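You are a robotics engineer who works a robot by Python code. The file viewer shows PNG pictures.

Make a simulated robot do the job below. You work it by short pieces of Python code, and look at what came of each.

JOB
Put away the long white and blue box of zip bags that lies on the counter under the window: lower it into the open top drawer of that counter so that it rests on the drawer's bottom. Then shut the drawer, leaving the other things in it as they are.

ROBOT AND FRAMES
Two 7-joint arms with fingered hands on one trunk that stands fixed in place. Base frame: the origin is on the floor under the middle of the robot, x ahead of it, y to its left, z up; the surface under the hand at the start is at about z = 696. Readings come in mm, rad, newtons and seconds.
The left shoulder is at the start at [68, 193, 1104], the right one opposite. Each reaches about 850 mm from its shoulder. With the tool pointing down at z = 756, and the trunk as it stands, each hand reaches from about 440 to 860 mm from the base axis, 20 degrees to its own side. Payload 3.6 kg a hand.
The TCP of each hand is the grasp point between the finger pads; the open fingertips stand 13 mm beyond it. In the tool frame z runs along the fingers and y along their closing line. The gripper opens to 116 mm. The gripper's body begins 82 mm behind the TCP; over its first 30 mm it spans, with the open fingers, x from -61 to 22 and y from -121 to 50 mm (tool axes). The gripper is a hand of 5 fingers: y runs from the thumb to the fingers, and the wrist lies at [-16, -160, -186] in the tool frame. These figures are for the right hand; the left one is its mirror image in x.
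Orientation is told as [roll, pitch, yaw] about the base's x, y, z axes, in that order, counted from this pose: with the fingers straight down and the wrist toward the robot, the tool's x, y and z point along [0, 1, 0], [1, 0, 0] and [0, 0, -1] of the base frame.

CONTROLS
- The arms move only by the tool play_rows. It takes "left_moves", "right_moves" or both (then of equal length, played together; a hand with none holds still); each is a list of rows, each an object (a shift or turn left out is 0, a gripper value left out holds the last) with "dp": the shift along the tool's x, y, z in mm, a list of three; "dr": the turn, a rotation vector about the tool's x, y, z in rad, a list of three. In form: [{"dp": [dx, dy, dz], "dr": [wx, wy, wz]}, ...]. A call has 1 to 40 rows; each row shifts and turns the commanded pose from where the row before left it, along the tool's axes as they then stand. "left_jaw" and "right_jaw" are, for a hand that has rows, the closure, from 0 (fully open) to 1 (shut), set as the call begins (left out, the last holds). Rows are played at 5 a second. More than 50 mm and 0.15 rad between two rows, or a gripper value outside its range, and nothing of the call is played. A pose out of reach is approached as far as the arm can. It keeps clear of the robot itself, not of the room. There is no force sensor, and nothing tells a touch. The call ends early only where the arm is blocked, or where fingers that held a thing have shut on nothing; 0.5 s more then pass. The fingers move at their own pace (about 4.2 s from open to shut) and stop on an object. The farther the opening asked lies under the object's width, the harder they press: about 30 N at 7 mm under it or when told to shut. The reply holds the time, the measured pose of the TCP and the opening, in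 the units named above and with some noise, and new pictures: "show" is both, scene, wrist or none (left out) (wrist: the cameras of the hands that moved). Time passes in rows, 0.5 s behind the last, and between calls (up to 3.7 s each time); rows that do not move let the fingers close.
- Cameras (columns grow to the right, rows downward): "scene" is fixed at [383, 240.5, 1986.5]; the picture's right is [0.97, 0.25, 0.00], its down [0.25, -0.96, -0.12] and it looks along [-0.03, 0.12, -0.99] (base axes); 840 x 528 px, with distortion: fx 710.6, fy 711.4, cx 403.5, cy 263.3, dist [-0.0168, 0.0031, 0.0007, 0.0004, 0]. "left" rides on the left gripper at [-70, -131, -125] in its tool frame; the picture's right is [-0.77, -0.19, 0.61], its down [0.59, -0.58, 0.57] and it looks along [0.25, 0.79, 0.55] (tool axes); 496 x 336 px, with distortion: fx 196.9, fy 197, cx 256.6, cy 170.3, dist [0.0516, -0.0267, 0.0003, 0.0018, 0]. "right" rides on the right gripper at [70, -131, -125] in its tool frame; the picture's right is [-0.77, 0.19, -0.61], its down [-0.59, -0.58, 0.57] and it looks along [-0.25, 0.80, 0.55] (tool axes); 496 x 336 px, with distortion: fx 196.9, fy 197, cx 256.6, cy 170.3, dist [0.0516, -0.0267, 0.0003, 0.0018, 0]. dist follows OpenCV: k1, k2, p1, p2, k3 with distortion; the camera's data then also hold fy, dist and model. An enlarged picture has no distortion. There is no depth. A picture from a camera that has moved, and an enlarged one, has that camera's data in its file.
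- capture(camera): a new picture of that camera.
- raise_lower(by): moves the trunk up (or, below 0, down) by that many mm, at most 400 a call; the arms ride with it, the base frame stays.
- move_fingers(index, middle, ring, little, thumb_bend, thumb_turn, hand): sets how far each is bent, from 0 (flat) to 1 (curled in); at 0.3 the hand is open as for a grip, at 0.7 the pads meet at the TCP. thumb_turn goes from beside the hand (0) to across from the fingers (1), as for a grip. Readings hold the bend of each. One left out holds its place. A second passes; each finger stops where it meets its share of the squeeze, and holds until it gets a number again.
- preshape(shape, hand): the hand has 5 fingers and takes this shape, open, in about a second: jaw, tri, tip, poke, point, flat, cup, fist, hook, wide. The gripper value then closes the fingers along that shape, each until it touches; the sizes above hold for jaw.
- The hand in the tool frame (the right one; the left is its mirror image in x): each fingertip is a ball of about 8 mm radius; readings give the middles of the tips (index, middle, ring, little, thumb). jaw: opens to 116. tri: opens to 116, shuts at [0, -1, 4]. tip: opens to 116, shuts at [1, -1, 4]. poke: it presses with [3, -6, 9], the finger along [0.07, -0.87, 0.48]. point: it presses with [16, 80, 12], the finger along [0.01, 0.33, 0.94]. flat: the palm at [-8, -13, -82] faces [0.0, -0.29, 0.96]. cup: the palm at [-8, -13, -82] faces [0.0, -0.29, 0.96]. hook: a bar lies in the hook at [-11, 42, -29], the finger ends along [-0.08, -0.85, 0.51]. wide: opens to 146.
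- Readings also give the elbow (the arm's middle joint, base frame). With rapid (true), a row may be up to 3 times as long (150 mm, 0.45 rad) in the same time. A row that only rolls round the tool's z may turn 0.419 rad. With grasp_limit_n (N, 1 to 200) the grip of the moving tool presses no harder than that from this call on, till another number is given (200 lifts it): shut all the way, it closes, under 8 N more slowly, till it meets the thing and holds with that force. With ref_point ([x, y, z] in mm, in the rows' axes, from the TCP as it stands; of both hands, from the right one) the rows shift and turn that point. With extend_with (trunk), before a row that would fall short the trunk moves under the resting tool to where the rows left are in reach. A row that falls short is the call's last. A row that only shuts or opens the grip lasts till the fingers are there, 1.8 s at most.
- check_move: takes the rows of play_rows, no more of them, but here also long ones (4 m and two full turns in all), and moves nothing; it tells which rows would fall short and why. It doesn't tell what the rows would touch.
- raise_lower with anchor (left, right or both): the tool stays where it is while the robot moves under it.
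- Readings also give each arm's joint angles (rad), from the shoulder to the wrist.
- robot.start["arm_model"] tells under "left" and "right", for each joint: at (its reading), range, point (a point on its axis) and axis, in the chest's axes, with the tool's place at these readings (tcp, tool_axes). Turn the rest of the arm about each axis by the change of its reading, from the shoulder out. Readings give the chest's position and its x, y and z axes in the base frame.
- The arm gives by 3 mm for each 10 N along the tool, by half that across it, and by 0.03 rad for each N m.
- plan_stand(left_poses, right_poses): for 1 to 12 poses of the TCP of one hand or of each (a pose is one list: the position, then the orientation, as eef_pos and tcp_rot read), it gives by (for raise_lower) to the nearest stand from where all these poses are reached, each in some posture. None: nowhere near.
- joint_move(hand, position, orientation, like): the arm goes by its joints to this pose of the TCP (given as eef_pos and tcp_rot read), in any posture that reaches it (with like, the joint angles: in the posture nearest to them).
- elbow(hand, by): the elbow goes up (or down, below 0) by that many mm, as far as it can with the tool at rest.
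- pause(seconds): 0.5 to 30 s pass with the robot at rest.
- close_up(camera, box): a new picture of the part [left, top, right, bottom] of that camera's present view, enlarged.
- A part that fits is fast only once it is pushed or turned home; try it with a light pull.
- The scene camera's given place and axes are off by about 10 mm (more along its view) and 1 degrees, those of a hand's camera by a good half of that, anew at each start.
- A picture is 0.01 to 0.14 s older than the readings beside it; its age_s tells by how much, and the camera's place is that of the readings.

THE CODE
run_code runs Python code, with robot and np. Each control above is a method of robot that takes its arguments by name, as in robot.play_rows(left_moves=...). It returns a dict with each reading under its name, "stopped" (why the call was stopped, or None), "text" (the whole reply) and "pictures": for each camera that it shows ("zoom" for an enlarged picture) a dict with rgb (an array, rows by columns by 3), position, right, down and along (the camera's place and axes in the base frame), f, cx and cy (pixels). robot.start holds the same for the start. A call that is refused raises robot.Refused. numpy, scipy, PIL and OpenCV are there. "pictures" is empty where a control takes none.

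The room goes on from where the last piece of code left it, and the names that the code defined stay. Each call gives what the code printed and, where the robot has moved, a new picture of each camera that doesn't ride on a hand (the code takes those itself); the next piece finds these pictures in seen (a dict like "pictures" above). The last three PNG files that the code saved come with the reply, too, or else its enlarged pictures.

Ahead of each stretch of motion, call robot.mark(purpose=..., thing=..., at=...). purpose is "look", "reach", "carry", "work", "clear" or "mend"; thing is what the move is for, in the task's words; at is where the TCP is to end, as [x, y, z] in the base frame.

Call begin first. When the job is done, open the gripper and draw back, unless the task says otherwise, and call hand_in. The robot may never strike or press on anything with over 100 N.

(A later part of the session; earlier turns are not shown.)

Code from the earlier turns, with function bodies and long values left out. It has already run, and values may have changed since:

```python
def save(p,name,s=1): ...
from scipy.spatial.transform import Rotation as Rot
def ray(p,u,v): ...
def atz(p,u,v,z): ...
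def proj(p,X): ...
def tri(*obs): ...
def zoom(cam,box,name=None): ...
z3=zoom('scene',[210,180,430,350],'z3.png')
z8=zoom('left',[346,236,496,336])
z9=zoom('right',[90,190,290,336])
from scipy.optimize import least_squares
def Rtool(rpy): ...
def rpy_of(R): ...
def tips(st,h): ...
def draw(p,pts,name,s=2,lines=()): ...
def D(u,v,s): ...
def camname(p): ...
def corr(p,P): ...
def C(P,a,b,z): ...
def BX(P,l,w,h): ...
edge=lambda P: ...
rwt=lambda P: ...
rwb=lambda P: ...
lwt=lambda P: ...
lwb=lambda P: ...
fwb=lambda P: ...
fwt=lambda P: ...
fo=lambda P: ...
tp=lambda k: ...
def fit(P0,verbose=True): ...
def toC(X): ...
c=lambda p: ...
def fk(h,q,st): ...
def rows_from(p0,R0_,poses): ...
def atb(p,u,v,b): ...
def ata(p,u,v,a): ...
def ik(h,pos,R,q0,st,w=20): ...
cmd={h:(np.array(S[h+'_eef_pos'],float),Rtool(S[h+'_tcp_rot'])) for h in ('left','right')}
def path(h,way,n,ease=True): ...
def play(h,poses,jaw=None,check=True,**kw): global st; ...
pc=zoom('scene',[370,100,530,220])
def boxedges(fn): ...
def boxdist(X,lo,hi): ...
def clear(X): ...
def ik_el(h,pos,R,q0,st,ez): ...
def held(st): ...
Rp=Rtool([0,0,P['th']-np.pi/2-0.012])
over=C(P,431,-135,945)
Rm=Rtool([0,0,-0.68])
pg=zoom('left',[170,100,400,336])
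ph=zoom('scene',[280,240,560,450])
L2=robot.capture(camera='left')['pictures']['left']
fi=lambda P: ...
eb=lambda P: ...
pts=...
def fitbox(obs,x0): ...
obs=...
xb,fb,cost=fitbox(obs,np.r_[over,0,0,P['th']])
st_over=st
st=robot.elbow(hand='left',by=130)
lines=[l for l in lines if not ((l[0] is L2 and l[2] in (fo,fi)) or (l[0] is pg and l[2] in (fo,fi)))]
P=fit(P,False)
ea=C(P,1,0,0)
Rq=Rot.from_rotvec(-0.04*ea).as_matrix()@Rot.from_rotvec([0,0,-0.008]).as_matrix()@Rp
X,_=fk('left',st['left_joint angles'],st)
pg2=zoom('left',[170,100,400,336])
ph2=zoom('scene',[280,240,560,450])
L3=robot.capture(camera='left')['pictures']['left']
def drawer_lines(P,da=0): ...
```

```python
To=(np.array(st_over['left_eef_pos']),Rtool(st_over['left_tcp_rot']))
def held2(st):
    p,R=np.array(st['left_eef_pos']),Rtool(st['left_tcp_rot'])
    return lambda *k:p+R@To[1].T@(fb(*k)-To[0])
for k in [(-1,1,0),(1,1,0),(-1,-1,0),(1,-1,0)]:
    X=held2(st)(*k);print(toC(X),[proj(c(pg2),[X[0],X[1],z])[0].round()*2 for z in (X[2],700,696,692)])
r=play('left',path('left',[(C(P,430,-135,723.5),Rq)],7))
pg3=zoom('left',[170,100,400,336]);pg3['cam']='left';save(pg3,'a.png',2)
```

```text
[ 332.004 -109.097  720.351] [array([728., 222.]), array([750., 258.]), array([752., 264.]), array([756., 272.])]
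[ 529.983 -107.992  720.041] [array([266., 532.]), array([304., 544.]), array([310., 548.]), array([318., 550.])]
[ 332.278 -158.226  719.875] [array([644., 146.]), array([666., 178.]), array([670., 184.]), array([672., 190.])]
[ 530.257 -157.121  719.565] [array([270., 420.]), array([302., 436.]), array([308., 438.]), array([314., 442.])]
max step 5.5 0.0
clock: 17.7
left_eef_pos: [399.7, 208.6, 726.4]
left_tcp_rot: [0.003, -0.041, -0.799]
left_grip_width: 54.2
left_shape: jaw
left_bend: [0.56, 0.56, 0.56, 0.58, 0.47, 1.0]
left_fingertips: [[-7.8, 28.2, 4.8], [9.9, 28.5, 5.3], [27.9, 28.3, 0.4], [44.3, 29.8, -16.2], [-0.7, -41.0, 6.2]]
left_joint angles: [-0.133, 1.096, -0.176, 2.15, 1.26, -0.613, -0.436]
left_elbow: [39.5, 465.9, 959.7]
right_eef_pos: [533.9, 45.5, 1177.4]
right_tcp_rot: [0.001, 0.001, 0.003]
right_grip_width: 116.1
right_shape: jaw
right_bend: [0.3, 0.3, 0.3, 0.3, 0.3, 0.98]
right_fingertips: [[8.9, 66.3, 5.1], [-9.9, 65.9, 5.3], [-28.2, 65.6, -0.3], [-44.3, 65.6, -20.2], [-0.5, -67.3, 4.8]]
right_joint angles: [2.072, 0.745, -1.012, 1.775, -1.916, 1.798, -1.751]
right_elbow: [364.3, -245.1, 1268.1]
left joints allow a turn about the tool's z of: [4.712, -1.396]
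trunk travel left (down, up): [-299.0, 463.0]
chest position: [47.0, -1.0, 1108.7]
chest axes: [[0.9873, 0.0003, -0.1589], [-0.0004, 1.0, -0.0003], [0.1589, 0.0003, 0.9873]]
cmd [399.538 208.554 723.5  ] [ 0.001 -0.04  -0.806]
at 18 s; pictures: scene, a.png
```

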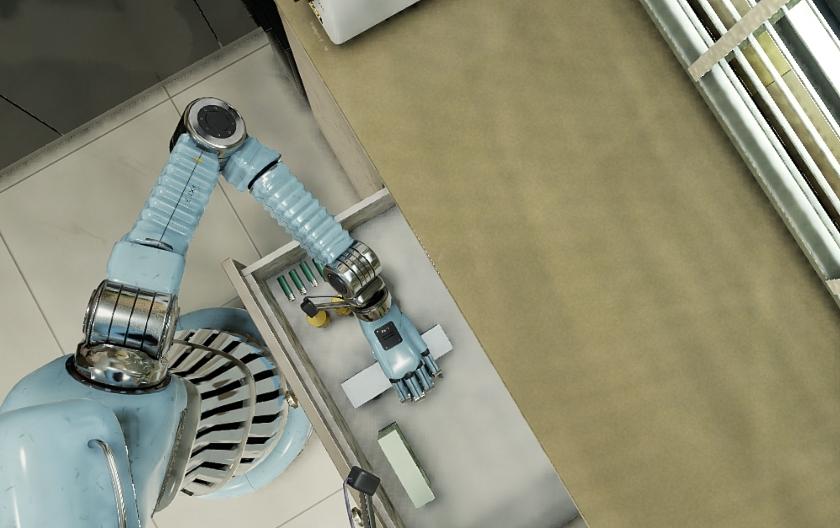

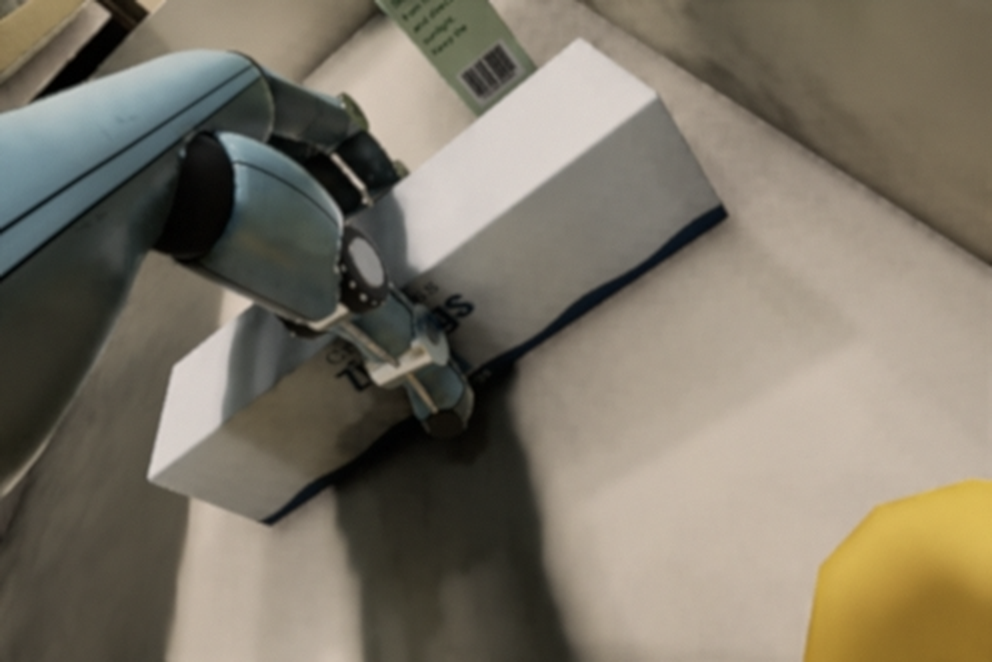

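```python
rest=C(P,560,-20,1000)
robot.mark(purpose='clear',thing='box of zip bags',at=[float(v) for v in rest])
r=play('left',[cmd['left']],jaw=0.25,check=False)
if r['left_grip_width']>78:
    r=play('left',path('left',[(C(P,430,-135,800),Rq),(C(P,435,-130,900),Rq),(C(P,480,-90,970),Rp),(rest,Rp)],16))
ph3=zoom('scene',[220,170,600,528]);ph3['cam']='scene';save(ph3,'a.png',1.5)
L4=robot.capture(camera='left')['pictures']['left'];L4['cam']='left';save(L4,'b.png',2)
```

```text
max step 0.0 0.0
clock: 19.1
left_eef_pos: [399.2, 208.0, 725.1]
left_tcp_rot: [-0.004, -0.041, -0.808]
left_grip_width: 88.5
left_shape: jaw
left_bend: [0.4, 0.4, 0.4, 0.4, 0.39, 0.99]
left_fingertips: [[-8.4, 51.2, 5.5], [9.5, 51.2, 3.8], [28.0, 52.9, 0.5], [43.4, 54.8, -15.9], [-0.2, -52.9, 3.5]]
left_joint angles: [-0.129, 1.098, -0.185, 2.136, 1.286, -0.606, -0.466]
left_elbow: [42.7, 467.9, 958.1]
right_eef_pos: [534.2, 45.3, 1177.4]
right_tcp_rot: [0.001, 0.001, 0.003]
right_grip_width: 116.1
right_shape: jaw
right_bend: [0.3, 0.3, 0.3, 0.3, 0.3, 0.98]
right_fingertips: [[8.9, 66.3, 5.1], [-9.9, 65.9, 5.3], [-28.2, 65.6, -0.3], [-44.3, 65.6, -20.2], [-0.5, -67.3, 4.8]]
right_joint angles: [2.073, 0.745, -1.012, 1.775, -1.916, 1.798, -1.751]
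right_elbow: [361.2, -243.9, 1269.3]
left joints allow a turn about the tool's z of: [4.712, -1.396]
trunk travel left (down, up): [-299.0, 463.0]
chest position: [47.3, -1.1, 1108.6]
chest axes: [[0.9872, -0.0004, -0.1593], [0.0004, 1.0, -0.0002], [0.1593, 0.0002, 0.9872]]
cmd [399.538 208.554 723.5  ] [ 0.001 -0.04  -0.806]
max step 39.0 0.016
clock: 22.8
left_eef_pos: [409.7, 382.0, 998.8]
left_tcp_rot: [-0.001, -0.003, -0.802]
left_grip_width: 88.5
left_shape: jaw
left_bend: [0.4, 0.4, 0.4, 0.4, 0.39, 0.99]
left_fingertips: [[-8.4, 51.2, 5.5], [9.5, 51.2, 3.8], [28.0, 52.9, 0.5], [43.4, 54.8, -15.9], [-0.2, -52.9, 3.5]]
left_joint angles: [-0.199, 1.356, 0.787, 1.85, 2.018, -1.363, -0.642]
left_elbow: [50.0, 503.5, 1059.3]
right_eef_pos: [534.3, 45.4, 1177.3]
right_tcp_rot: [0.001, 0.001, 0.003]
right_grip_width: 116.1
right_shape: jaw
right_bend: [0.3, 0.3, 0.3, 0.3, 0.3, 0.98]
right_fingertips: [[8.9, 66.3, 5.1], [-9.9, 65.9, 5.3], [-28.2, 65.6, -0.3], [-44.3, 65.6, -20.2], [-0.5, -67.3, 4.8]]
right_joint angles: [2.075, 0.745, -1.011, 1.773, -1.915, 1.799, -1.751]
right_elbow: [365.4, -244.5, 1269.9]
left joints allow a turn about the tool's z of: [1.047, -3.142]
trunk travel left (down, up): [-299.0, 463.0]
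chest position: [47.9, 0.2, 1108.3]
chest axes: [[0.9871, 0.0, -0.1603], [0.0, 1.0, -0.0003], [0.1603, 0.0003, 0.9871]]
cmd [ 410.163  381.794 1000.   ] [ 0.     0.    -0.798]
at 23 s; pictures: scene, a.png, b.png
```

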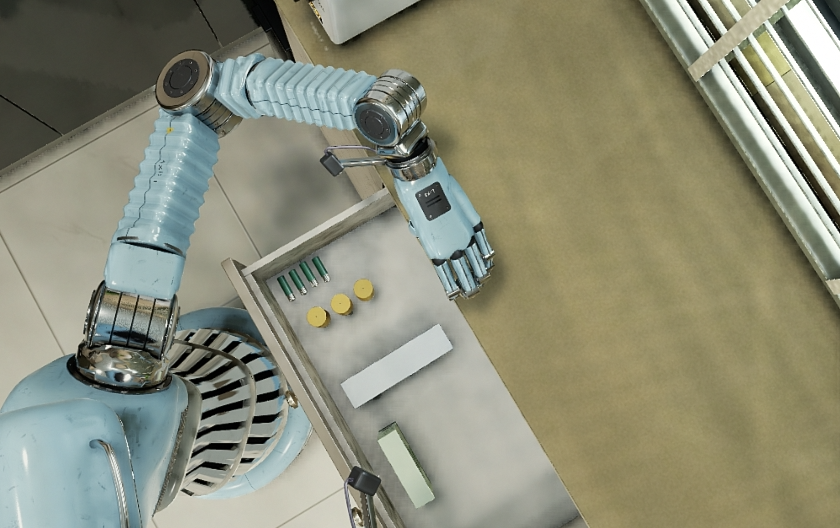

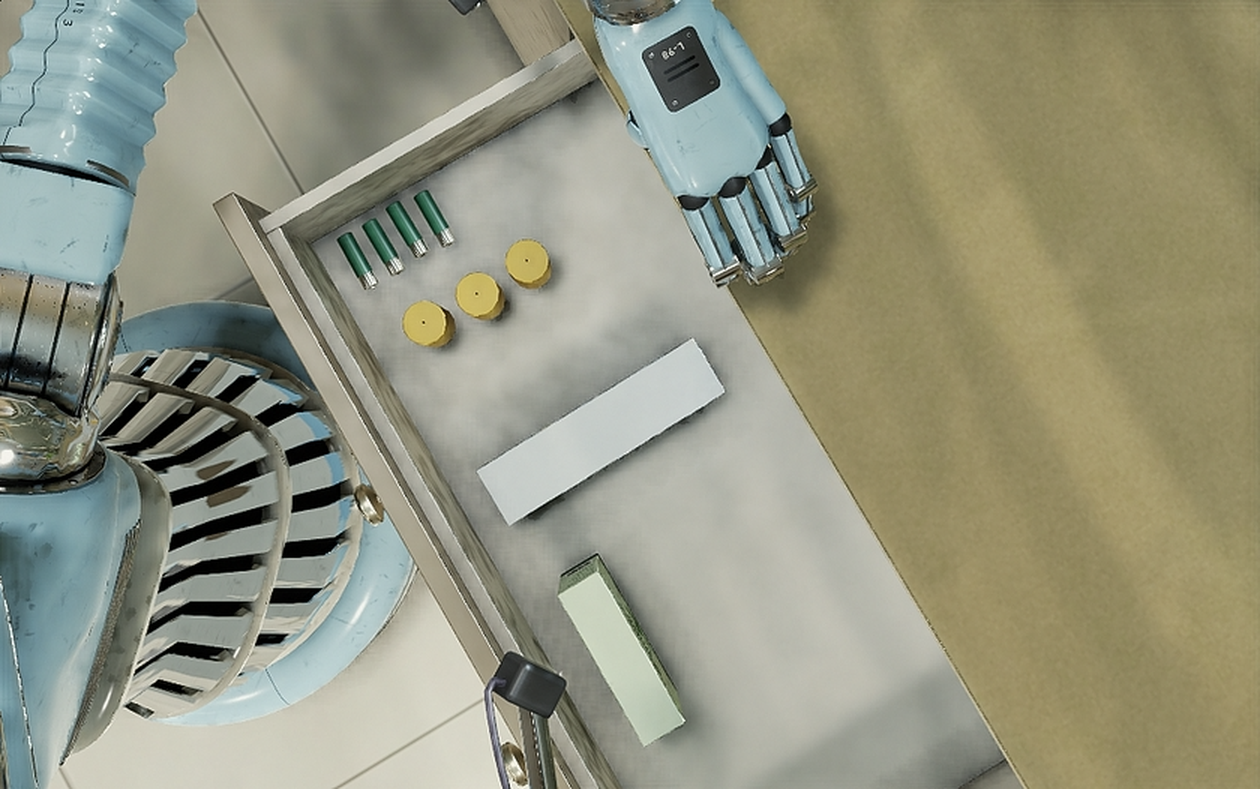

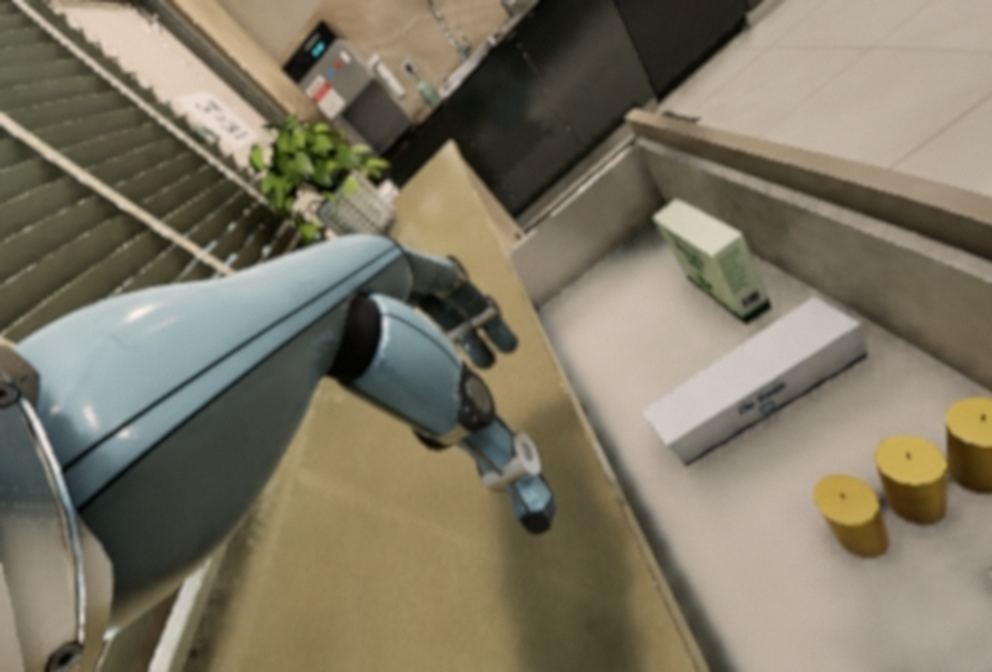

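```python
print({k:round(P[k],1) for k in ('ae','af','wt','ft','zf','fL','fR','ct','zc')})
print(atb(c(pc),*D(186,552,1.5),153),atb(c(pc),*D(188,583,1.5),153))
print(atb(c(z9),*D(601,58,2),-558),atb(c(z9),*D(569,90,2),-558))
Rr=Rtool([0,0,P['th']])
bp=-392;zp=738
app=path('right',[(C(P,290,-385,1060),Rtool([0,0,0.42])),(C(P,215,bp,900),Rtool([0,0,0.74])),(C(P,212,bp,790),Rr),(C(P,228,bp,zp),Rr)],22)
print(robot.check_move(right_moves=rows_from(*cmd['right'],app+[(C(P,a,bp,zp),Rr) for a in range(260,580,35)]))['text'])
q=np.array(st['right_joint angles'])
for i,(p_,R_) in enumerate(app+[(C(P,a,bp,zp),Rr) for a in range(260,580,35)]):
    q,e=ik('right',p_,R_,q,st);X,_=fk('right',q,st)
    if i%2: print(toC(p_).round(),round(e,1),q.round(2),'elbow',toC(X[3]).round(),'wrist',toC(X[5]).round(),X[5].round(),clear(X))
```

```text
{'ae': np.float64(560.3), 'af': np.float64(302.7), 'wt': np.float64(11.2), 'ft': np.float64(16.6), 'zf': np.float64(865.7), 'fL': np.float64(150.8), 'fR': np.float64(-551.5), 'ct': np.float64(19.8), 'zc': np.float64(889.3)}
[569.737 153.    759.879] [569.65  153.    722.428]
[ 572.76  -558.     840.196] [ 572.423 -558.     795.777]
every row is in reach
right fingertips at the last pose, as now bent (base frame): [[724.0, 180.0, 733.0], [737.0, 166.0, 733.0], [750.0, 154.0, 738.0], [761.0, 142.0, 758.0], [636.0, 80.0, 734.0]]
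[ 402. -349. 1171.] 0.0 [ 2.05  0.78 -1.    1.82 -1.91  1.78 -1.76] elbow [  75. -438. 1264.] wrist [ 275. -251. 1358.] [ 371.   17. 1358.] {'lwall': 563, 'front': 425, 'counter': 501}
[ 378. -358. 1153.] 0.0 [ 1.97  0.88 -0.96  1.96 -1.9   1.73 -1.79] elbow [  46. -461. 1249.] wrist [ 243. -269. 1340.] [ 363.  -18. 1340.] {'lwall': 562, 'front': 428, 'counter': 502}
[ 342. -371. 1122.] 0.0 [ 1.84  1.05 -0.91  2.15 -1.88  1.62 -1.86] elbow [  -5. -486. 1223.] wrist [ 198. -298. 1308.] [ 351.  -71. 1308.] {'lwall': 561, 'front': 403, 'counter': 502}
[ 302. -382. 1077.] 0.0 [ 1.64  1.25 -0.84  2.32 -1.86  1.42 -2.  ] elbow [ -74. -501. 1193.] wrist [ 150. -332. 1264.] [ 340. -129. 1264.] {'lwall': 560, 'front': 367, 'counter': 503}
[ 264. -389. 1021.] 0.0 [ 1.41  1.46 -0.83  2.46 -1.9   1.13 -2.15] elbow [-149. -494. 1172.] wrist [ 105. -360. 1207.] [ 329. -180. 1207.] {'lwall': 559, 'front': 327, 'counter': 501}
[ 228. -392.  954.] 0.1 [ 0.75  1.43 -0.37  2.51 -1.97  1.06 -2.46] elbow [-201. -480. 1088.] wrist [  67. -384. 1140.] [ 319. -224. 1140.] {'lwall': 558, 'front': 287, 'counter': 500}
[ 214. -392.  886.] 0.0 [ 0.52  1.43 -0.43  2.47 -2.07  0.83 -2.65] elbow [-229. -464. 1067.] wrist [  54. -402. 1073.] [ 322. -246. 1073.] {'lwall': 558, 'front': 244, 'counter': 488}
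[ 212. -392.  824.] 0.0 [ 0.41  1.34 -0.53  2.4  -2.23  0.75 -2.74] elbow [-233. -453. 1028.] wrist [  52. -406. 1011.] [ 324. -250. 1011.] {'lwall': 558, 'front': 209, 'counter': 475}
[ 213. -392.  777.] 0.0 [ 0.36  1.25 -0.61  2.32 -2.33  0.69 -2.81] elbow [-232. -443.  998.] wrist [  53. -408.  963.] [ 326. -251.  963.] {'lwall': 558, 'front': 188, 'counter': 467}
[ 224. -392.  748.] 0.0 [ 0.36  1.17 -0.66  2.24 -2.38  0.67 -2.84] elbow [-222. -437.  974.] wrist [  64. -408.  934.] [ 334. -244.  934.] {'lwall': 558, 'front': 172, 'counter': 456}
[ 228. -392.  738.] 0.0 [ 0.37  1.14 -0.68  2.21 -2.4   0.67 -2.85] elbow [-217. -435.  966.] wrist [  68. -408.  924.] [ 337. -241.  924.] {'lwall': 558, 'front': 166, 'counter': 451}
[ 295. -392.  738.] 0.0 [ 0.55  0.95 -0.74  2.07 -2.41  0.78 -2.85] elbow [-152. -443.  934.] wrist [ 135. -408.  924.] [ 384. -193.  924.] {'lwall': 543, 'front': 100, 'counter': 384}
[ 365. -392.  738.] 0.0 [ 0.71  0.78 -0.79  1.89 -2.42  0.83 -2.87] elbow [ -82. -443.  919.] wrist [ 205. -408.  924.] [ 433. -144.  924.] {'lwall': 532, 'front': 33, 'counter': 314}
[ 435. -392.  738.] 0.0 [ 0.86  0.61 -0.84  1.65 -2.4   0.83 -2.91] elbow [ -13. -435.  919.] wrist [ 275. -408.  924.] [483. -94. 924.] {'lwall': 530, 'front': 29, 'counter': 244}
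[ 505. -392.  738.] 0.0 [ 1.01  0.44 -0.86  1.35 -2.35  0.78 -2.99] elbow [  56. -416.  932.] wrist [ 345. -408.  924.] [532. -45. 924.] {'lwall': 530, 'front': 52, 'counter': 174}
[ 575. -392.  738.] 0.0 [ 1.32  0.32 -1.22  0.92 -2.01  0.52 -3.  ] elbow [ 135. -400.  996.] wrist [ 415. -408.  924.] [582.   5. 924.] {'lwall': 530, 'front': 80, 'counter': 104}
at 23 s; pictures: scene
```

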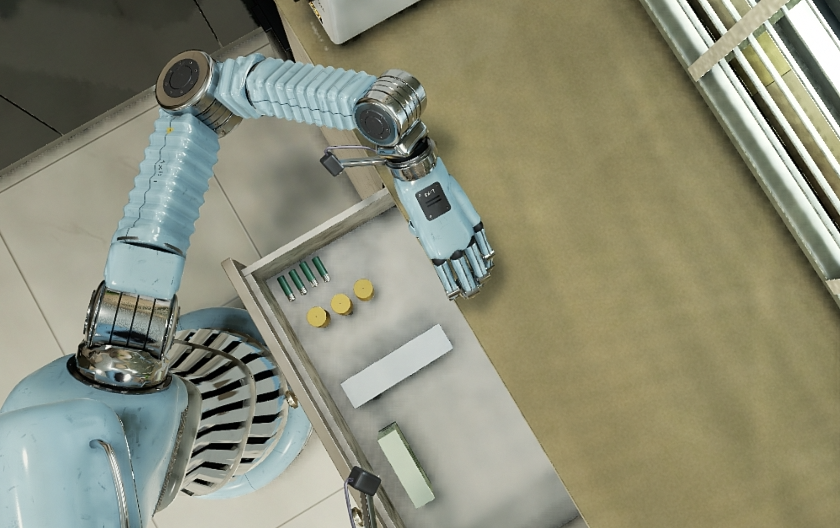

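```python
Rr=Rtool([0,0,0.70]);bp=-405;zp=745
app=path('right',[(C(P,295,-415,1060),Rtool([0,0,0.38])),(C(P,218,-418,905),Rtool([0,0,0.66])),(C(P,214,-408,795),Rr),(C(P,226,bp,zp),Rr)],22)
t=robot.check_move(right_moves=rows_from(*cmd['right'],app+[(C(P,a,bp,zp),Rr) for a in range(260,570,30)]))['text'];print(t)
if 'every row is in reach' in t:
    robot.mark(purpose='reach',thing='top drawer',at=[float(v) for v in C(P,226,bp,zp)])
    r=robot.preshape(shape='fist',hand='right');print(r['right_fingertips'],r['right_bend'],r['right_grip_width'])
    r=play('right',app)
R1=robot.capture(camera='right')['pictures']['right'];R1['cam']='right';save(R1,'a.png',2)
L5=zoom('left',[230,0,496,180]);L5['cam']='left';save(L5,'b.png',2)
```

```text
every row is in reach
right fingertips at the last pose, as now bent (base frame): [[726.0, 157.0, 740.0], [739.0, 142.0, 740.0], [750.0, 128.0, 745.0], [760.0, 116.0, 765.0], [630.0, 64.0, 741.0]]
[[4.1, -27.3, -48.3], [-10.1, -27.3, -46.7], [-26.1, -31.4, -51.5], [-37.4, -31.1, -58.8], [23.8, 22.2, -28.7]] [0.97, 0.96, 0.96, 0.96, 0.97, 0.8] 0.0
max step 38.4 0.07
clock: 29.3
left_eef_pos: [409.8, 381.5, 1000.9]
left_tcp_rot: [-0.001, -0.003, -0.802]
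left_grip_width: 88.5
left_shape: jaw
left_bend: [0.4, 0.4, 0.4, 0.4, 0.39, 0.99]
left_fingertips: [[-8.4, 51.2, 5.5], [9.5, 51.2, 3.8], [28.0, 52.9, 0.5], [43.4, 54.8, -15.9], [-0.2, -52.9, 3.5]]
left_joint angles: [-0.215, 1.363, 0.799, 1.85, 2.028, -1.356, -0.644]
left_elbow: [46.7, 502.2, 1062.6]
right_eef_pos: [445.4, -128.8, 745.5]
right_tcp_rot: [0.002, 0.0, 0.693]
right_grip_width: 0.0
right_shape: fist
right_bend: [1.0, 1.0, 1.0, 1.0, 1.0, 0.78]
right_fingertips: [[1.3, -19.8, -60.5], [-11.2, -27.6, -53.6], [-24.4, -30.4, -58.9], [-37.5, -31.2, -65.9], [27.1, 14.7, -23.3]]
right_joint angles: [0.63, 1.328, -1.023, 2.255, -2.7, 0.562, -2.334]
right_elbow: [188.9, -475.9, 1029.4]
right joints allow a turn about the tool's z of: [0.349, -0.175]
trunk travel left (down, up): [-299.0, 463.0]
chest position: [48.7, 0.8, 1107.0]
chest axes: [[0.9869, -0.0001, -0.1613], [0.0, 1.0, -0.0001], [0.1613, 0.0001, 0.9869]]
cmd [ 446.171 -126.62   745.   ] [0.  0.  0.7]
at 29 s; pictures: scene, a.png, b.png
```

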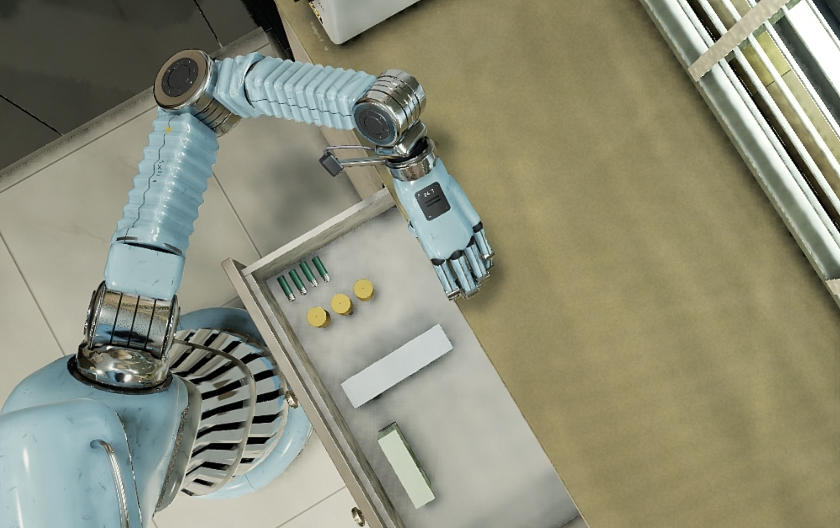

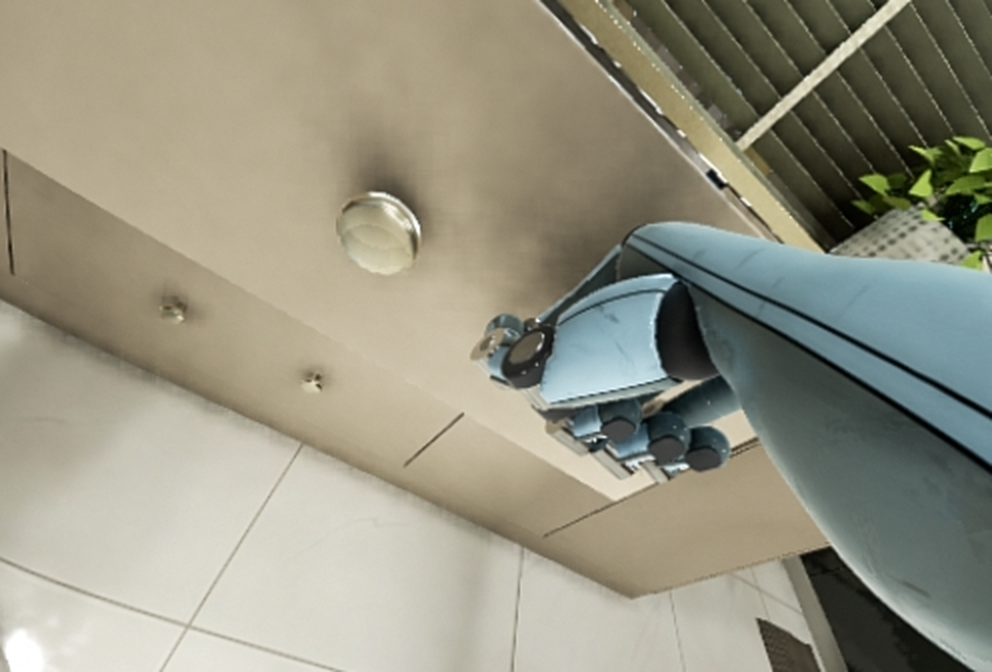

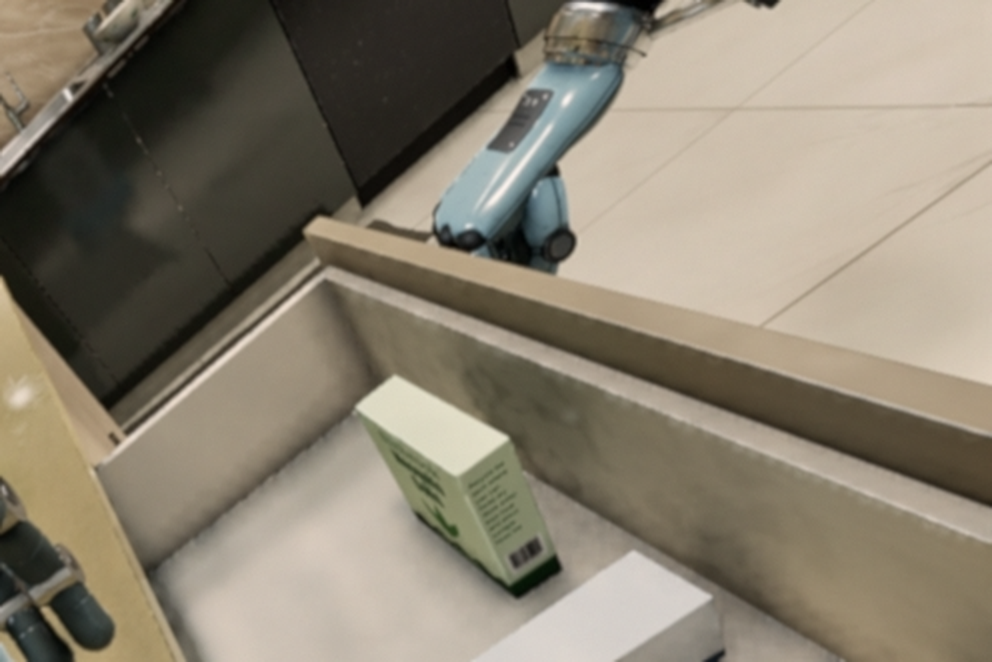

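```python
robot.mark(purpose='work',thing='top drawer',at=[float(v) for v in C(P,545,bp,zp)])
steps=[3,5,5,4,4,4,4,5,6,8,10,11,12,12,12,12,11,9,7,5,3,2,1]
A=226+np.cumsum(steps);print(A[-1])
r=play('right',[(C(P,a,bp,zp),Rr) for a in A])
s5=zoom('scene',[260,170,480,330]);s5['cam']='scene';save(s5,'a.png',1.5)
L6=zoom('left',[230,0,496,180]);L6['cam']='left';save(L6,'b.png',2)
R2=robot.capture(camera='right')['pictures']['right'];R2['cam']='right';save(R2,'c.png',2)
print(toC(st['right_eef_pos']))
```

```text
381
max step 12.0 0.0
clock: 34.3
left_eef_pos: [409.5, 381.7, 1000.2]
left_tcp_rot: [-0.001, -0.003, -0.802]
left_grip_width: 88.5
left_shape: jaw
left_bend: [0.4, 0.4, 0.4, 0.4, 0.39, 0.99]
left_fingertips: [[-8.4, 51.2, 5.5], [9.5, 51.2, 3.8], [28.0, 52.9, 0.5], [43.4, 54.8, -15.9], [-0.2, -52.9, 3.5]]
left_joint angles: [-0.215, 1.365, 0.798, 1.85, 2.028, -1.354, -0.644]
left_elbow: [46.7, 502.2, 1062.6]
right_eef_pos: [556.7, -19.4, 745.4]
right_tcp_rot: [0.0, -0.009, 0.691]
right_grip_width: 107.9
right_shape: fist
right_bend: [1.0, 1.0, 1.0, 1.0, 1.0, 0.78]
right_fingertips: [[1.3, -19.8, -60.5], [-10.2, -26.6, -53.9], [-24.4, -30.4, -58.9], [-37.5, -31.2, -65.9], [27.0, 14.9, -25.1]]
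right_joint angles: [0.96, 0.902, -1.115, 1.876, -2.548, 0.71, -2.436]
right_elbow: [299.1, -382.7, 979.4]
right joints allow a turn about the tool's z of: [0.349, -0.175]
trunk travel left (down, up): [-299.0, 463.0]
chest position: [48.5, 0.7, 1107.0]
chest axes: [[0.9869, -0.0001, -0.1611], [0.0002, 1.0, 0.0001], [0.1611, -0.0001, 0.9869]]
cmd [555.784 -17.03  745.   ] [0.  0.  0.7]
[ 379.972 -407.324  745.4  ]
at 34 s; pictures: scene, a.png, b.png, c.png
```

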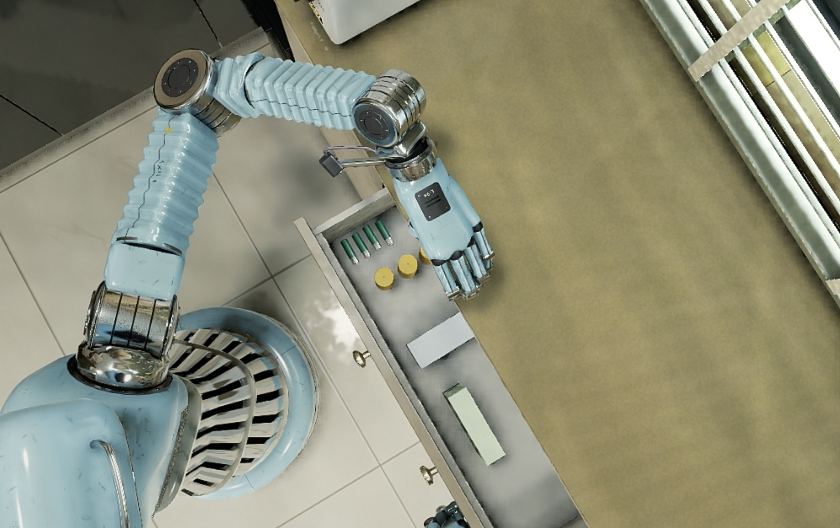

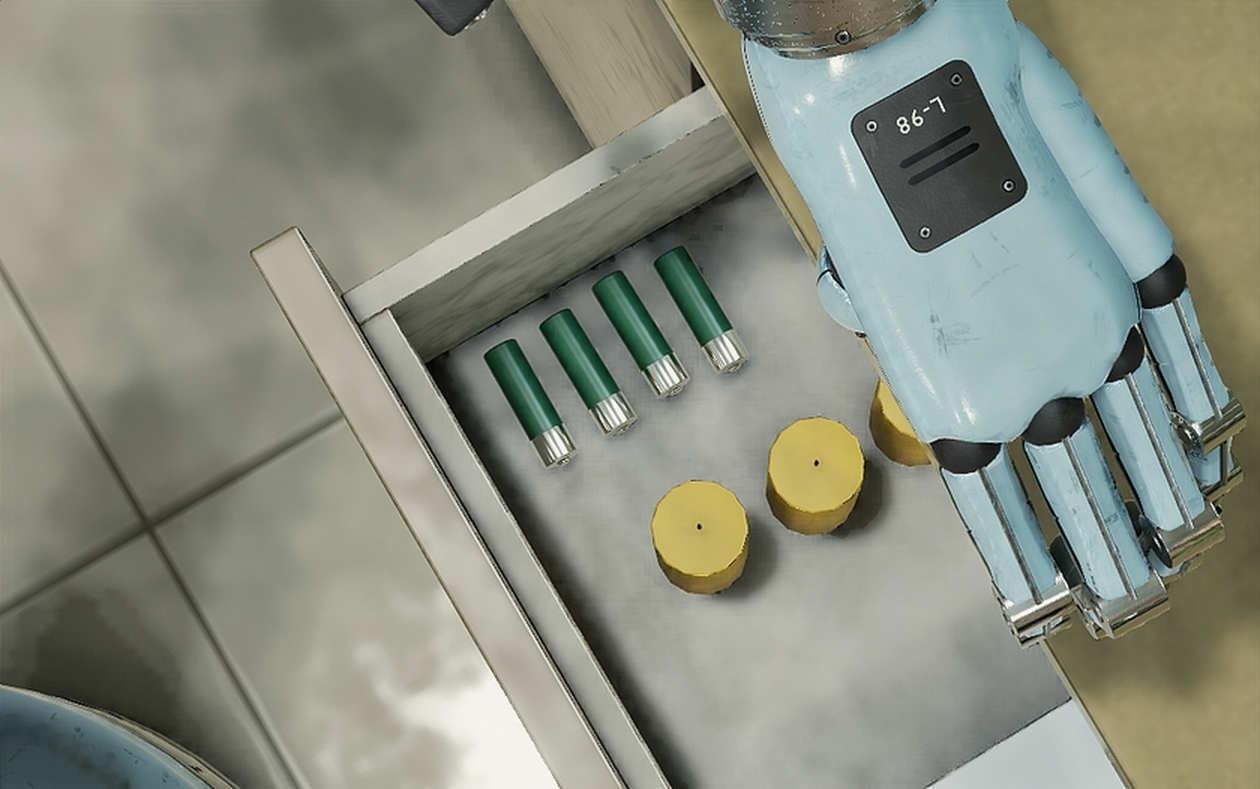

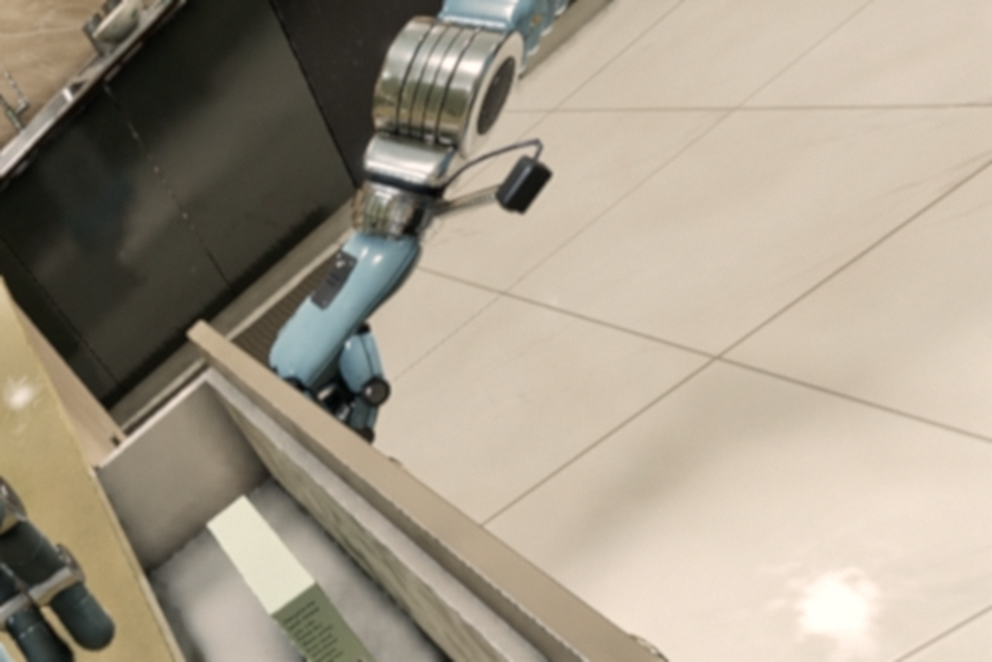

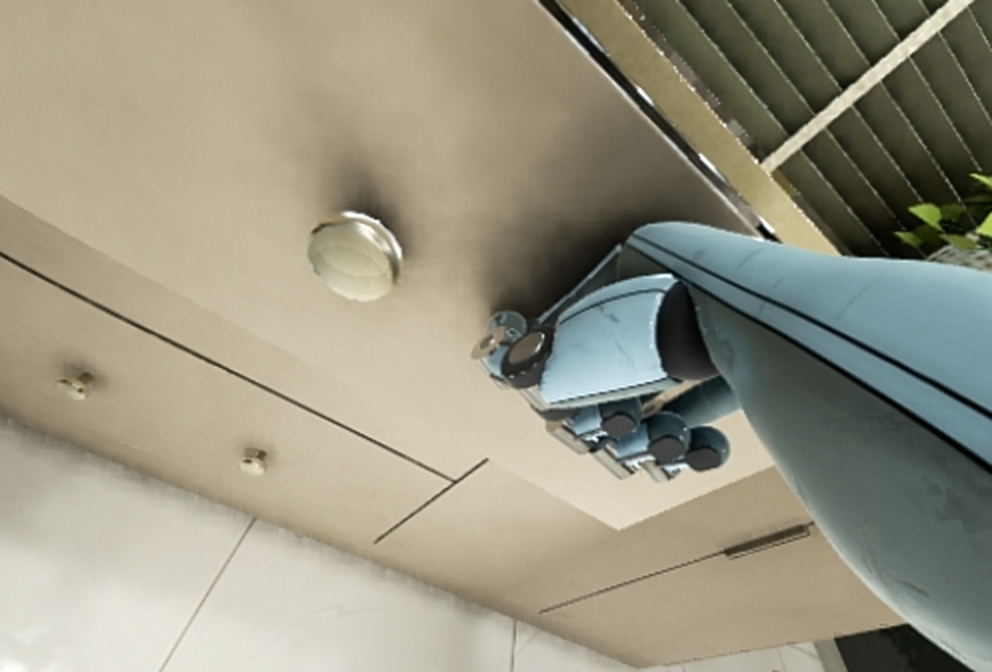

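```python
a0=toC(atz(c(z3),112,256,P['zf']));a1=toC(atz(c(s5),*D(249,252,1.5),P['zf']));print(a0,a1,a1-a0)
print('candle',toC(atz(c(s5),*D(699,526,1.5),P['cz']))-toC(atz(c(z3),409,422,P['cz'])))
print('batt',toC(atz(c(s5),*D(561,459,1.5),703))-toC(atz(c(z3),334,372,703)))
off=a1[0]-toC(st['right_eef_pos'])[0];print('offset',off)
goal=570.5-off-7
n=20;tt=np.arange(1,n+1)/n
A=381+(goal-381)*(1-np.cos(np.pi*tt))/2
if 20<off<36: r=play('right',[(C(P,a,bp,zp),Rr) for a in A])
s6=zoom('scene',[340,150,440,230]);s6['cam']='scene';save(s6,'a.png',1.5)
L7=zoom('left',[230,60,350,180]);L7['cam']='left';save(L7,'b.png',2)
R3=robot.capture(camera='right')['pictures']['right'];R3['cam']='right';save(R3,'c.png',2)
print(goal,toC(st['right_eef_pos']))
```

```text
[274.458 150.713 865.691] [405.439 151.07  865.691] [130.982   0.357   0.   ]
candle [131.574   0.36    0.   ]
batt [132.623   0.111   0.   ]
offset 25.467548415888302
max step 12.3 0.0
clock: 38.7
left_eef_pos: [409.4, 382.1, 999.9]
left_tcp_rot: [-0.001, -0.003, -0.802]
left_grip_width: 88.5
left_shape: jaw
left_bend: [0.4, 0.4, 0.4, 0.4, 0.39, 0.99]
left_fingertips: [[-8.4, 51.2, 5.5], [9.5, 51.2, 3.8], [28.0, 52.9, 0.5], [43.4, 54.8, -15.9], [-0.2, -52.9, 3.5]]
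left_joint angles: [-0.215, 1.365, 0.798, 1.85, 2.028, -1.354, -0.644]
left_elbow: [47.1, 503.9, 1063.4]
right_eef_pos: [666.7, 91.2, 746.3]
right_tcp_rot: [0.001, -0.005, 0.693]
right_grip_width: 107.9
right_shape: fist
right_bend: [1.0, 1.0, 1.0, 1.0, 1.0, 0.78]
right_fingertips: [[1.3, -19.8, -60.5], [-10.2, -26.6, -53.9], [-24.4, -30.4, -58.9], [-37.5, -31.2, -65.9], [27.2, 14.2, -23.3]]
right_joint angles: [1.255, 0.48, -1.208, 1.22, -2.302, 0.607, -2.642]
right_elbow: [372.7, -243.3, 990.1]
right joints allow a turn about the tool's z of: [1.222, 0.0]
trunk travel left (down, up): [-299.0, 463.0]
chest position: [48.7, 1.0, 1107.0]
chest axes: [[0.9869, 0.0003, -0.1612], [-0.0003, 1.0, -0.0003], [0.1612, 0.0003, 0.9869]]
cmd [666.835  93.997 745.   ] [0.  0.  0.7]
538.0324515841116 [ 535.96  -406.883  746.3  ]
at 39 s; pictures: scene, a.png, b.png, c.png
```

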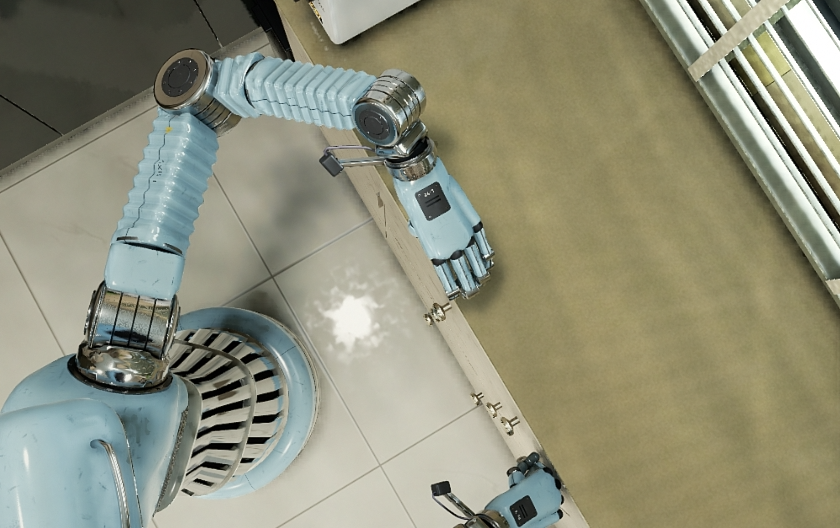

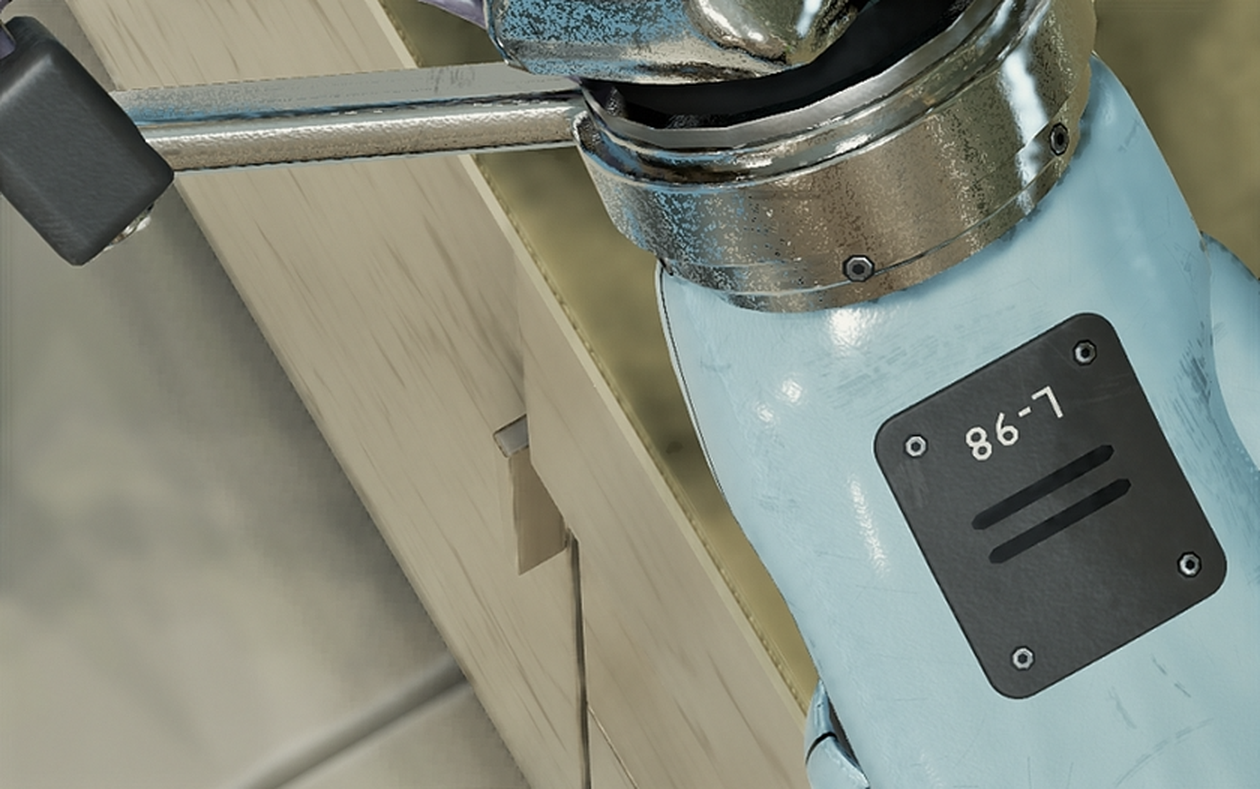

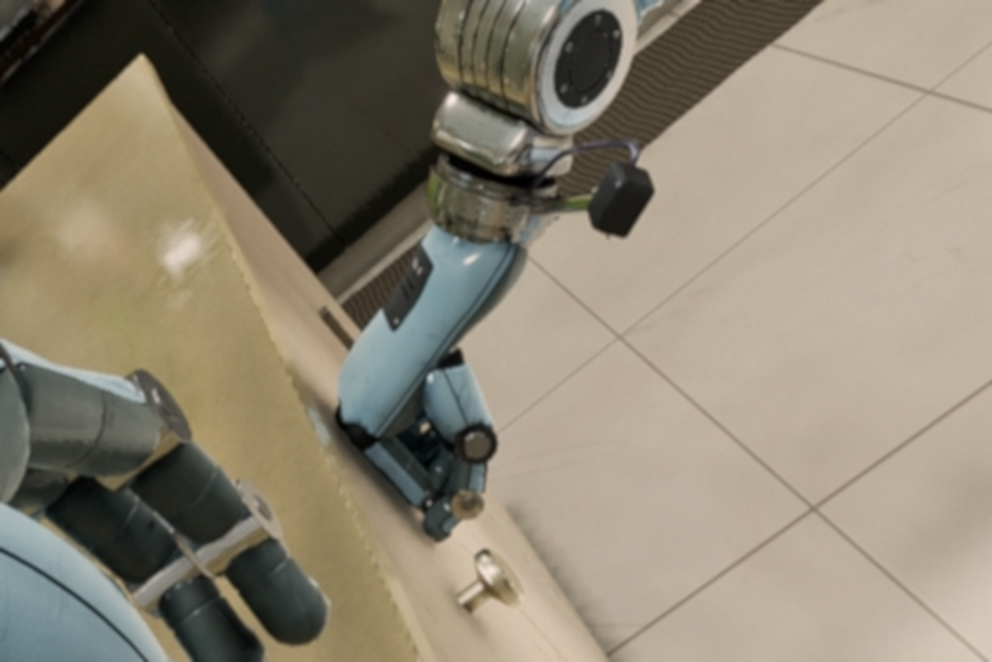

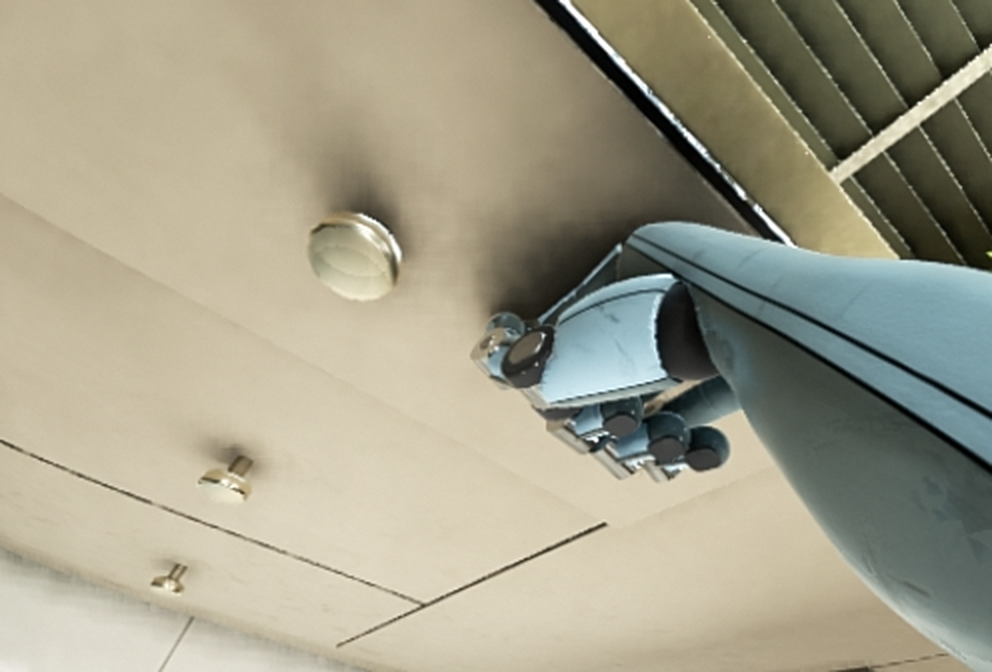

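```python
e1=atb(c(s6),*D(531,455,1.5),150.8);e2=atb(c(s6),*D(583,600,1.5),150.8);print(e1,e2)
gap=e2[0]-e1[0];print('gap',gap)
assert 4<gap<14
end=goal+gap+2.5
robot.mark(purpose='work',thing='top drawer',at=[float(v) for v in C(P,end,bp,zp)])
r=play('right',path('right',[(C(P,end,bp,zp),Rr)],6))
s7=zoom('scene',[340,150,440,230]);s7['cam']='scene';save(s7,'a.png',1.5)
R4=robot.capture(camera='right')['pictures']['right'];R4['cam']='right';save(R4,'c.png',2)
print(end,toC(st['right_eef_pos']))
```

```text
[561.751 150.8   685.398] [570.623 150.8   517.34 ]
gap 8.871958617623704
max step 2.8 0.0
clock: 40.2
left_eef_pos: [409.4, 381.5, 1000.1]
left_tcp_rot: [0.001, 0.0, -0.804]
left_grip_width: 88.5
left_shape: jaw
left_bend: [0.4, 0.4, 0.4, 0.4, 0.39, 0.99]
left_fingertips: [[-8.4, 51.2, 5.5], [9.5, 51.2, 3.8], [28.0, 52.9, 0.5], [43.4, 54.8, -15.9], [-0.2, -52.9, 3.5]]
left_joint angles: [-0.215, 1.363, 0.798, 1.85, 2.028, -1.356, -0.644]
left_elbow: [51.2, 497.9, 1060.8]
right_eef_pos: [673.5, 99.0, 744.7]
right_tcp_rot: [0.002, -0.009, 0.692]
right_grip_width: 107.9
right_shape: fist
right_bend: [1.0, 1.0, 1.0, 1.0, 1.0, 0.78]
right_fingertips: [[0.5, -21.2, -60.8], [-12.4, -27.2, -53.9], [-24.4, -30.4, -58.9], [-37.5, -31.2, -65.9], [26.5, 15.3, -24.9]]
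right_joint angles: [1.271, 0.445, -1.215, 1.159, -2.279, 0.586, -2.667]
right_elbow: [375.1, -231.5, 993.0]
right joints allow a turn about the tool's z of: [1.222, 0.0]
trunk travel left (down, up): [-299.0, 463.0]
chest position: [48.2, 0.7, 1107.0]
chest axes: [[0.987, -0.0008, -0.1609], [0.0008, 1.0, 0.0], [0.1609, -0.0001, 0.987]]
cmd [674.877 102.038 745.   ] [0.  0.  0.7]
549.4044102017353 [ 546.283 -406.175  744.7  ]
at 40 s; pictures: scene, a.png, c.png
```

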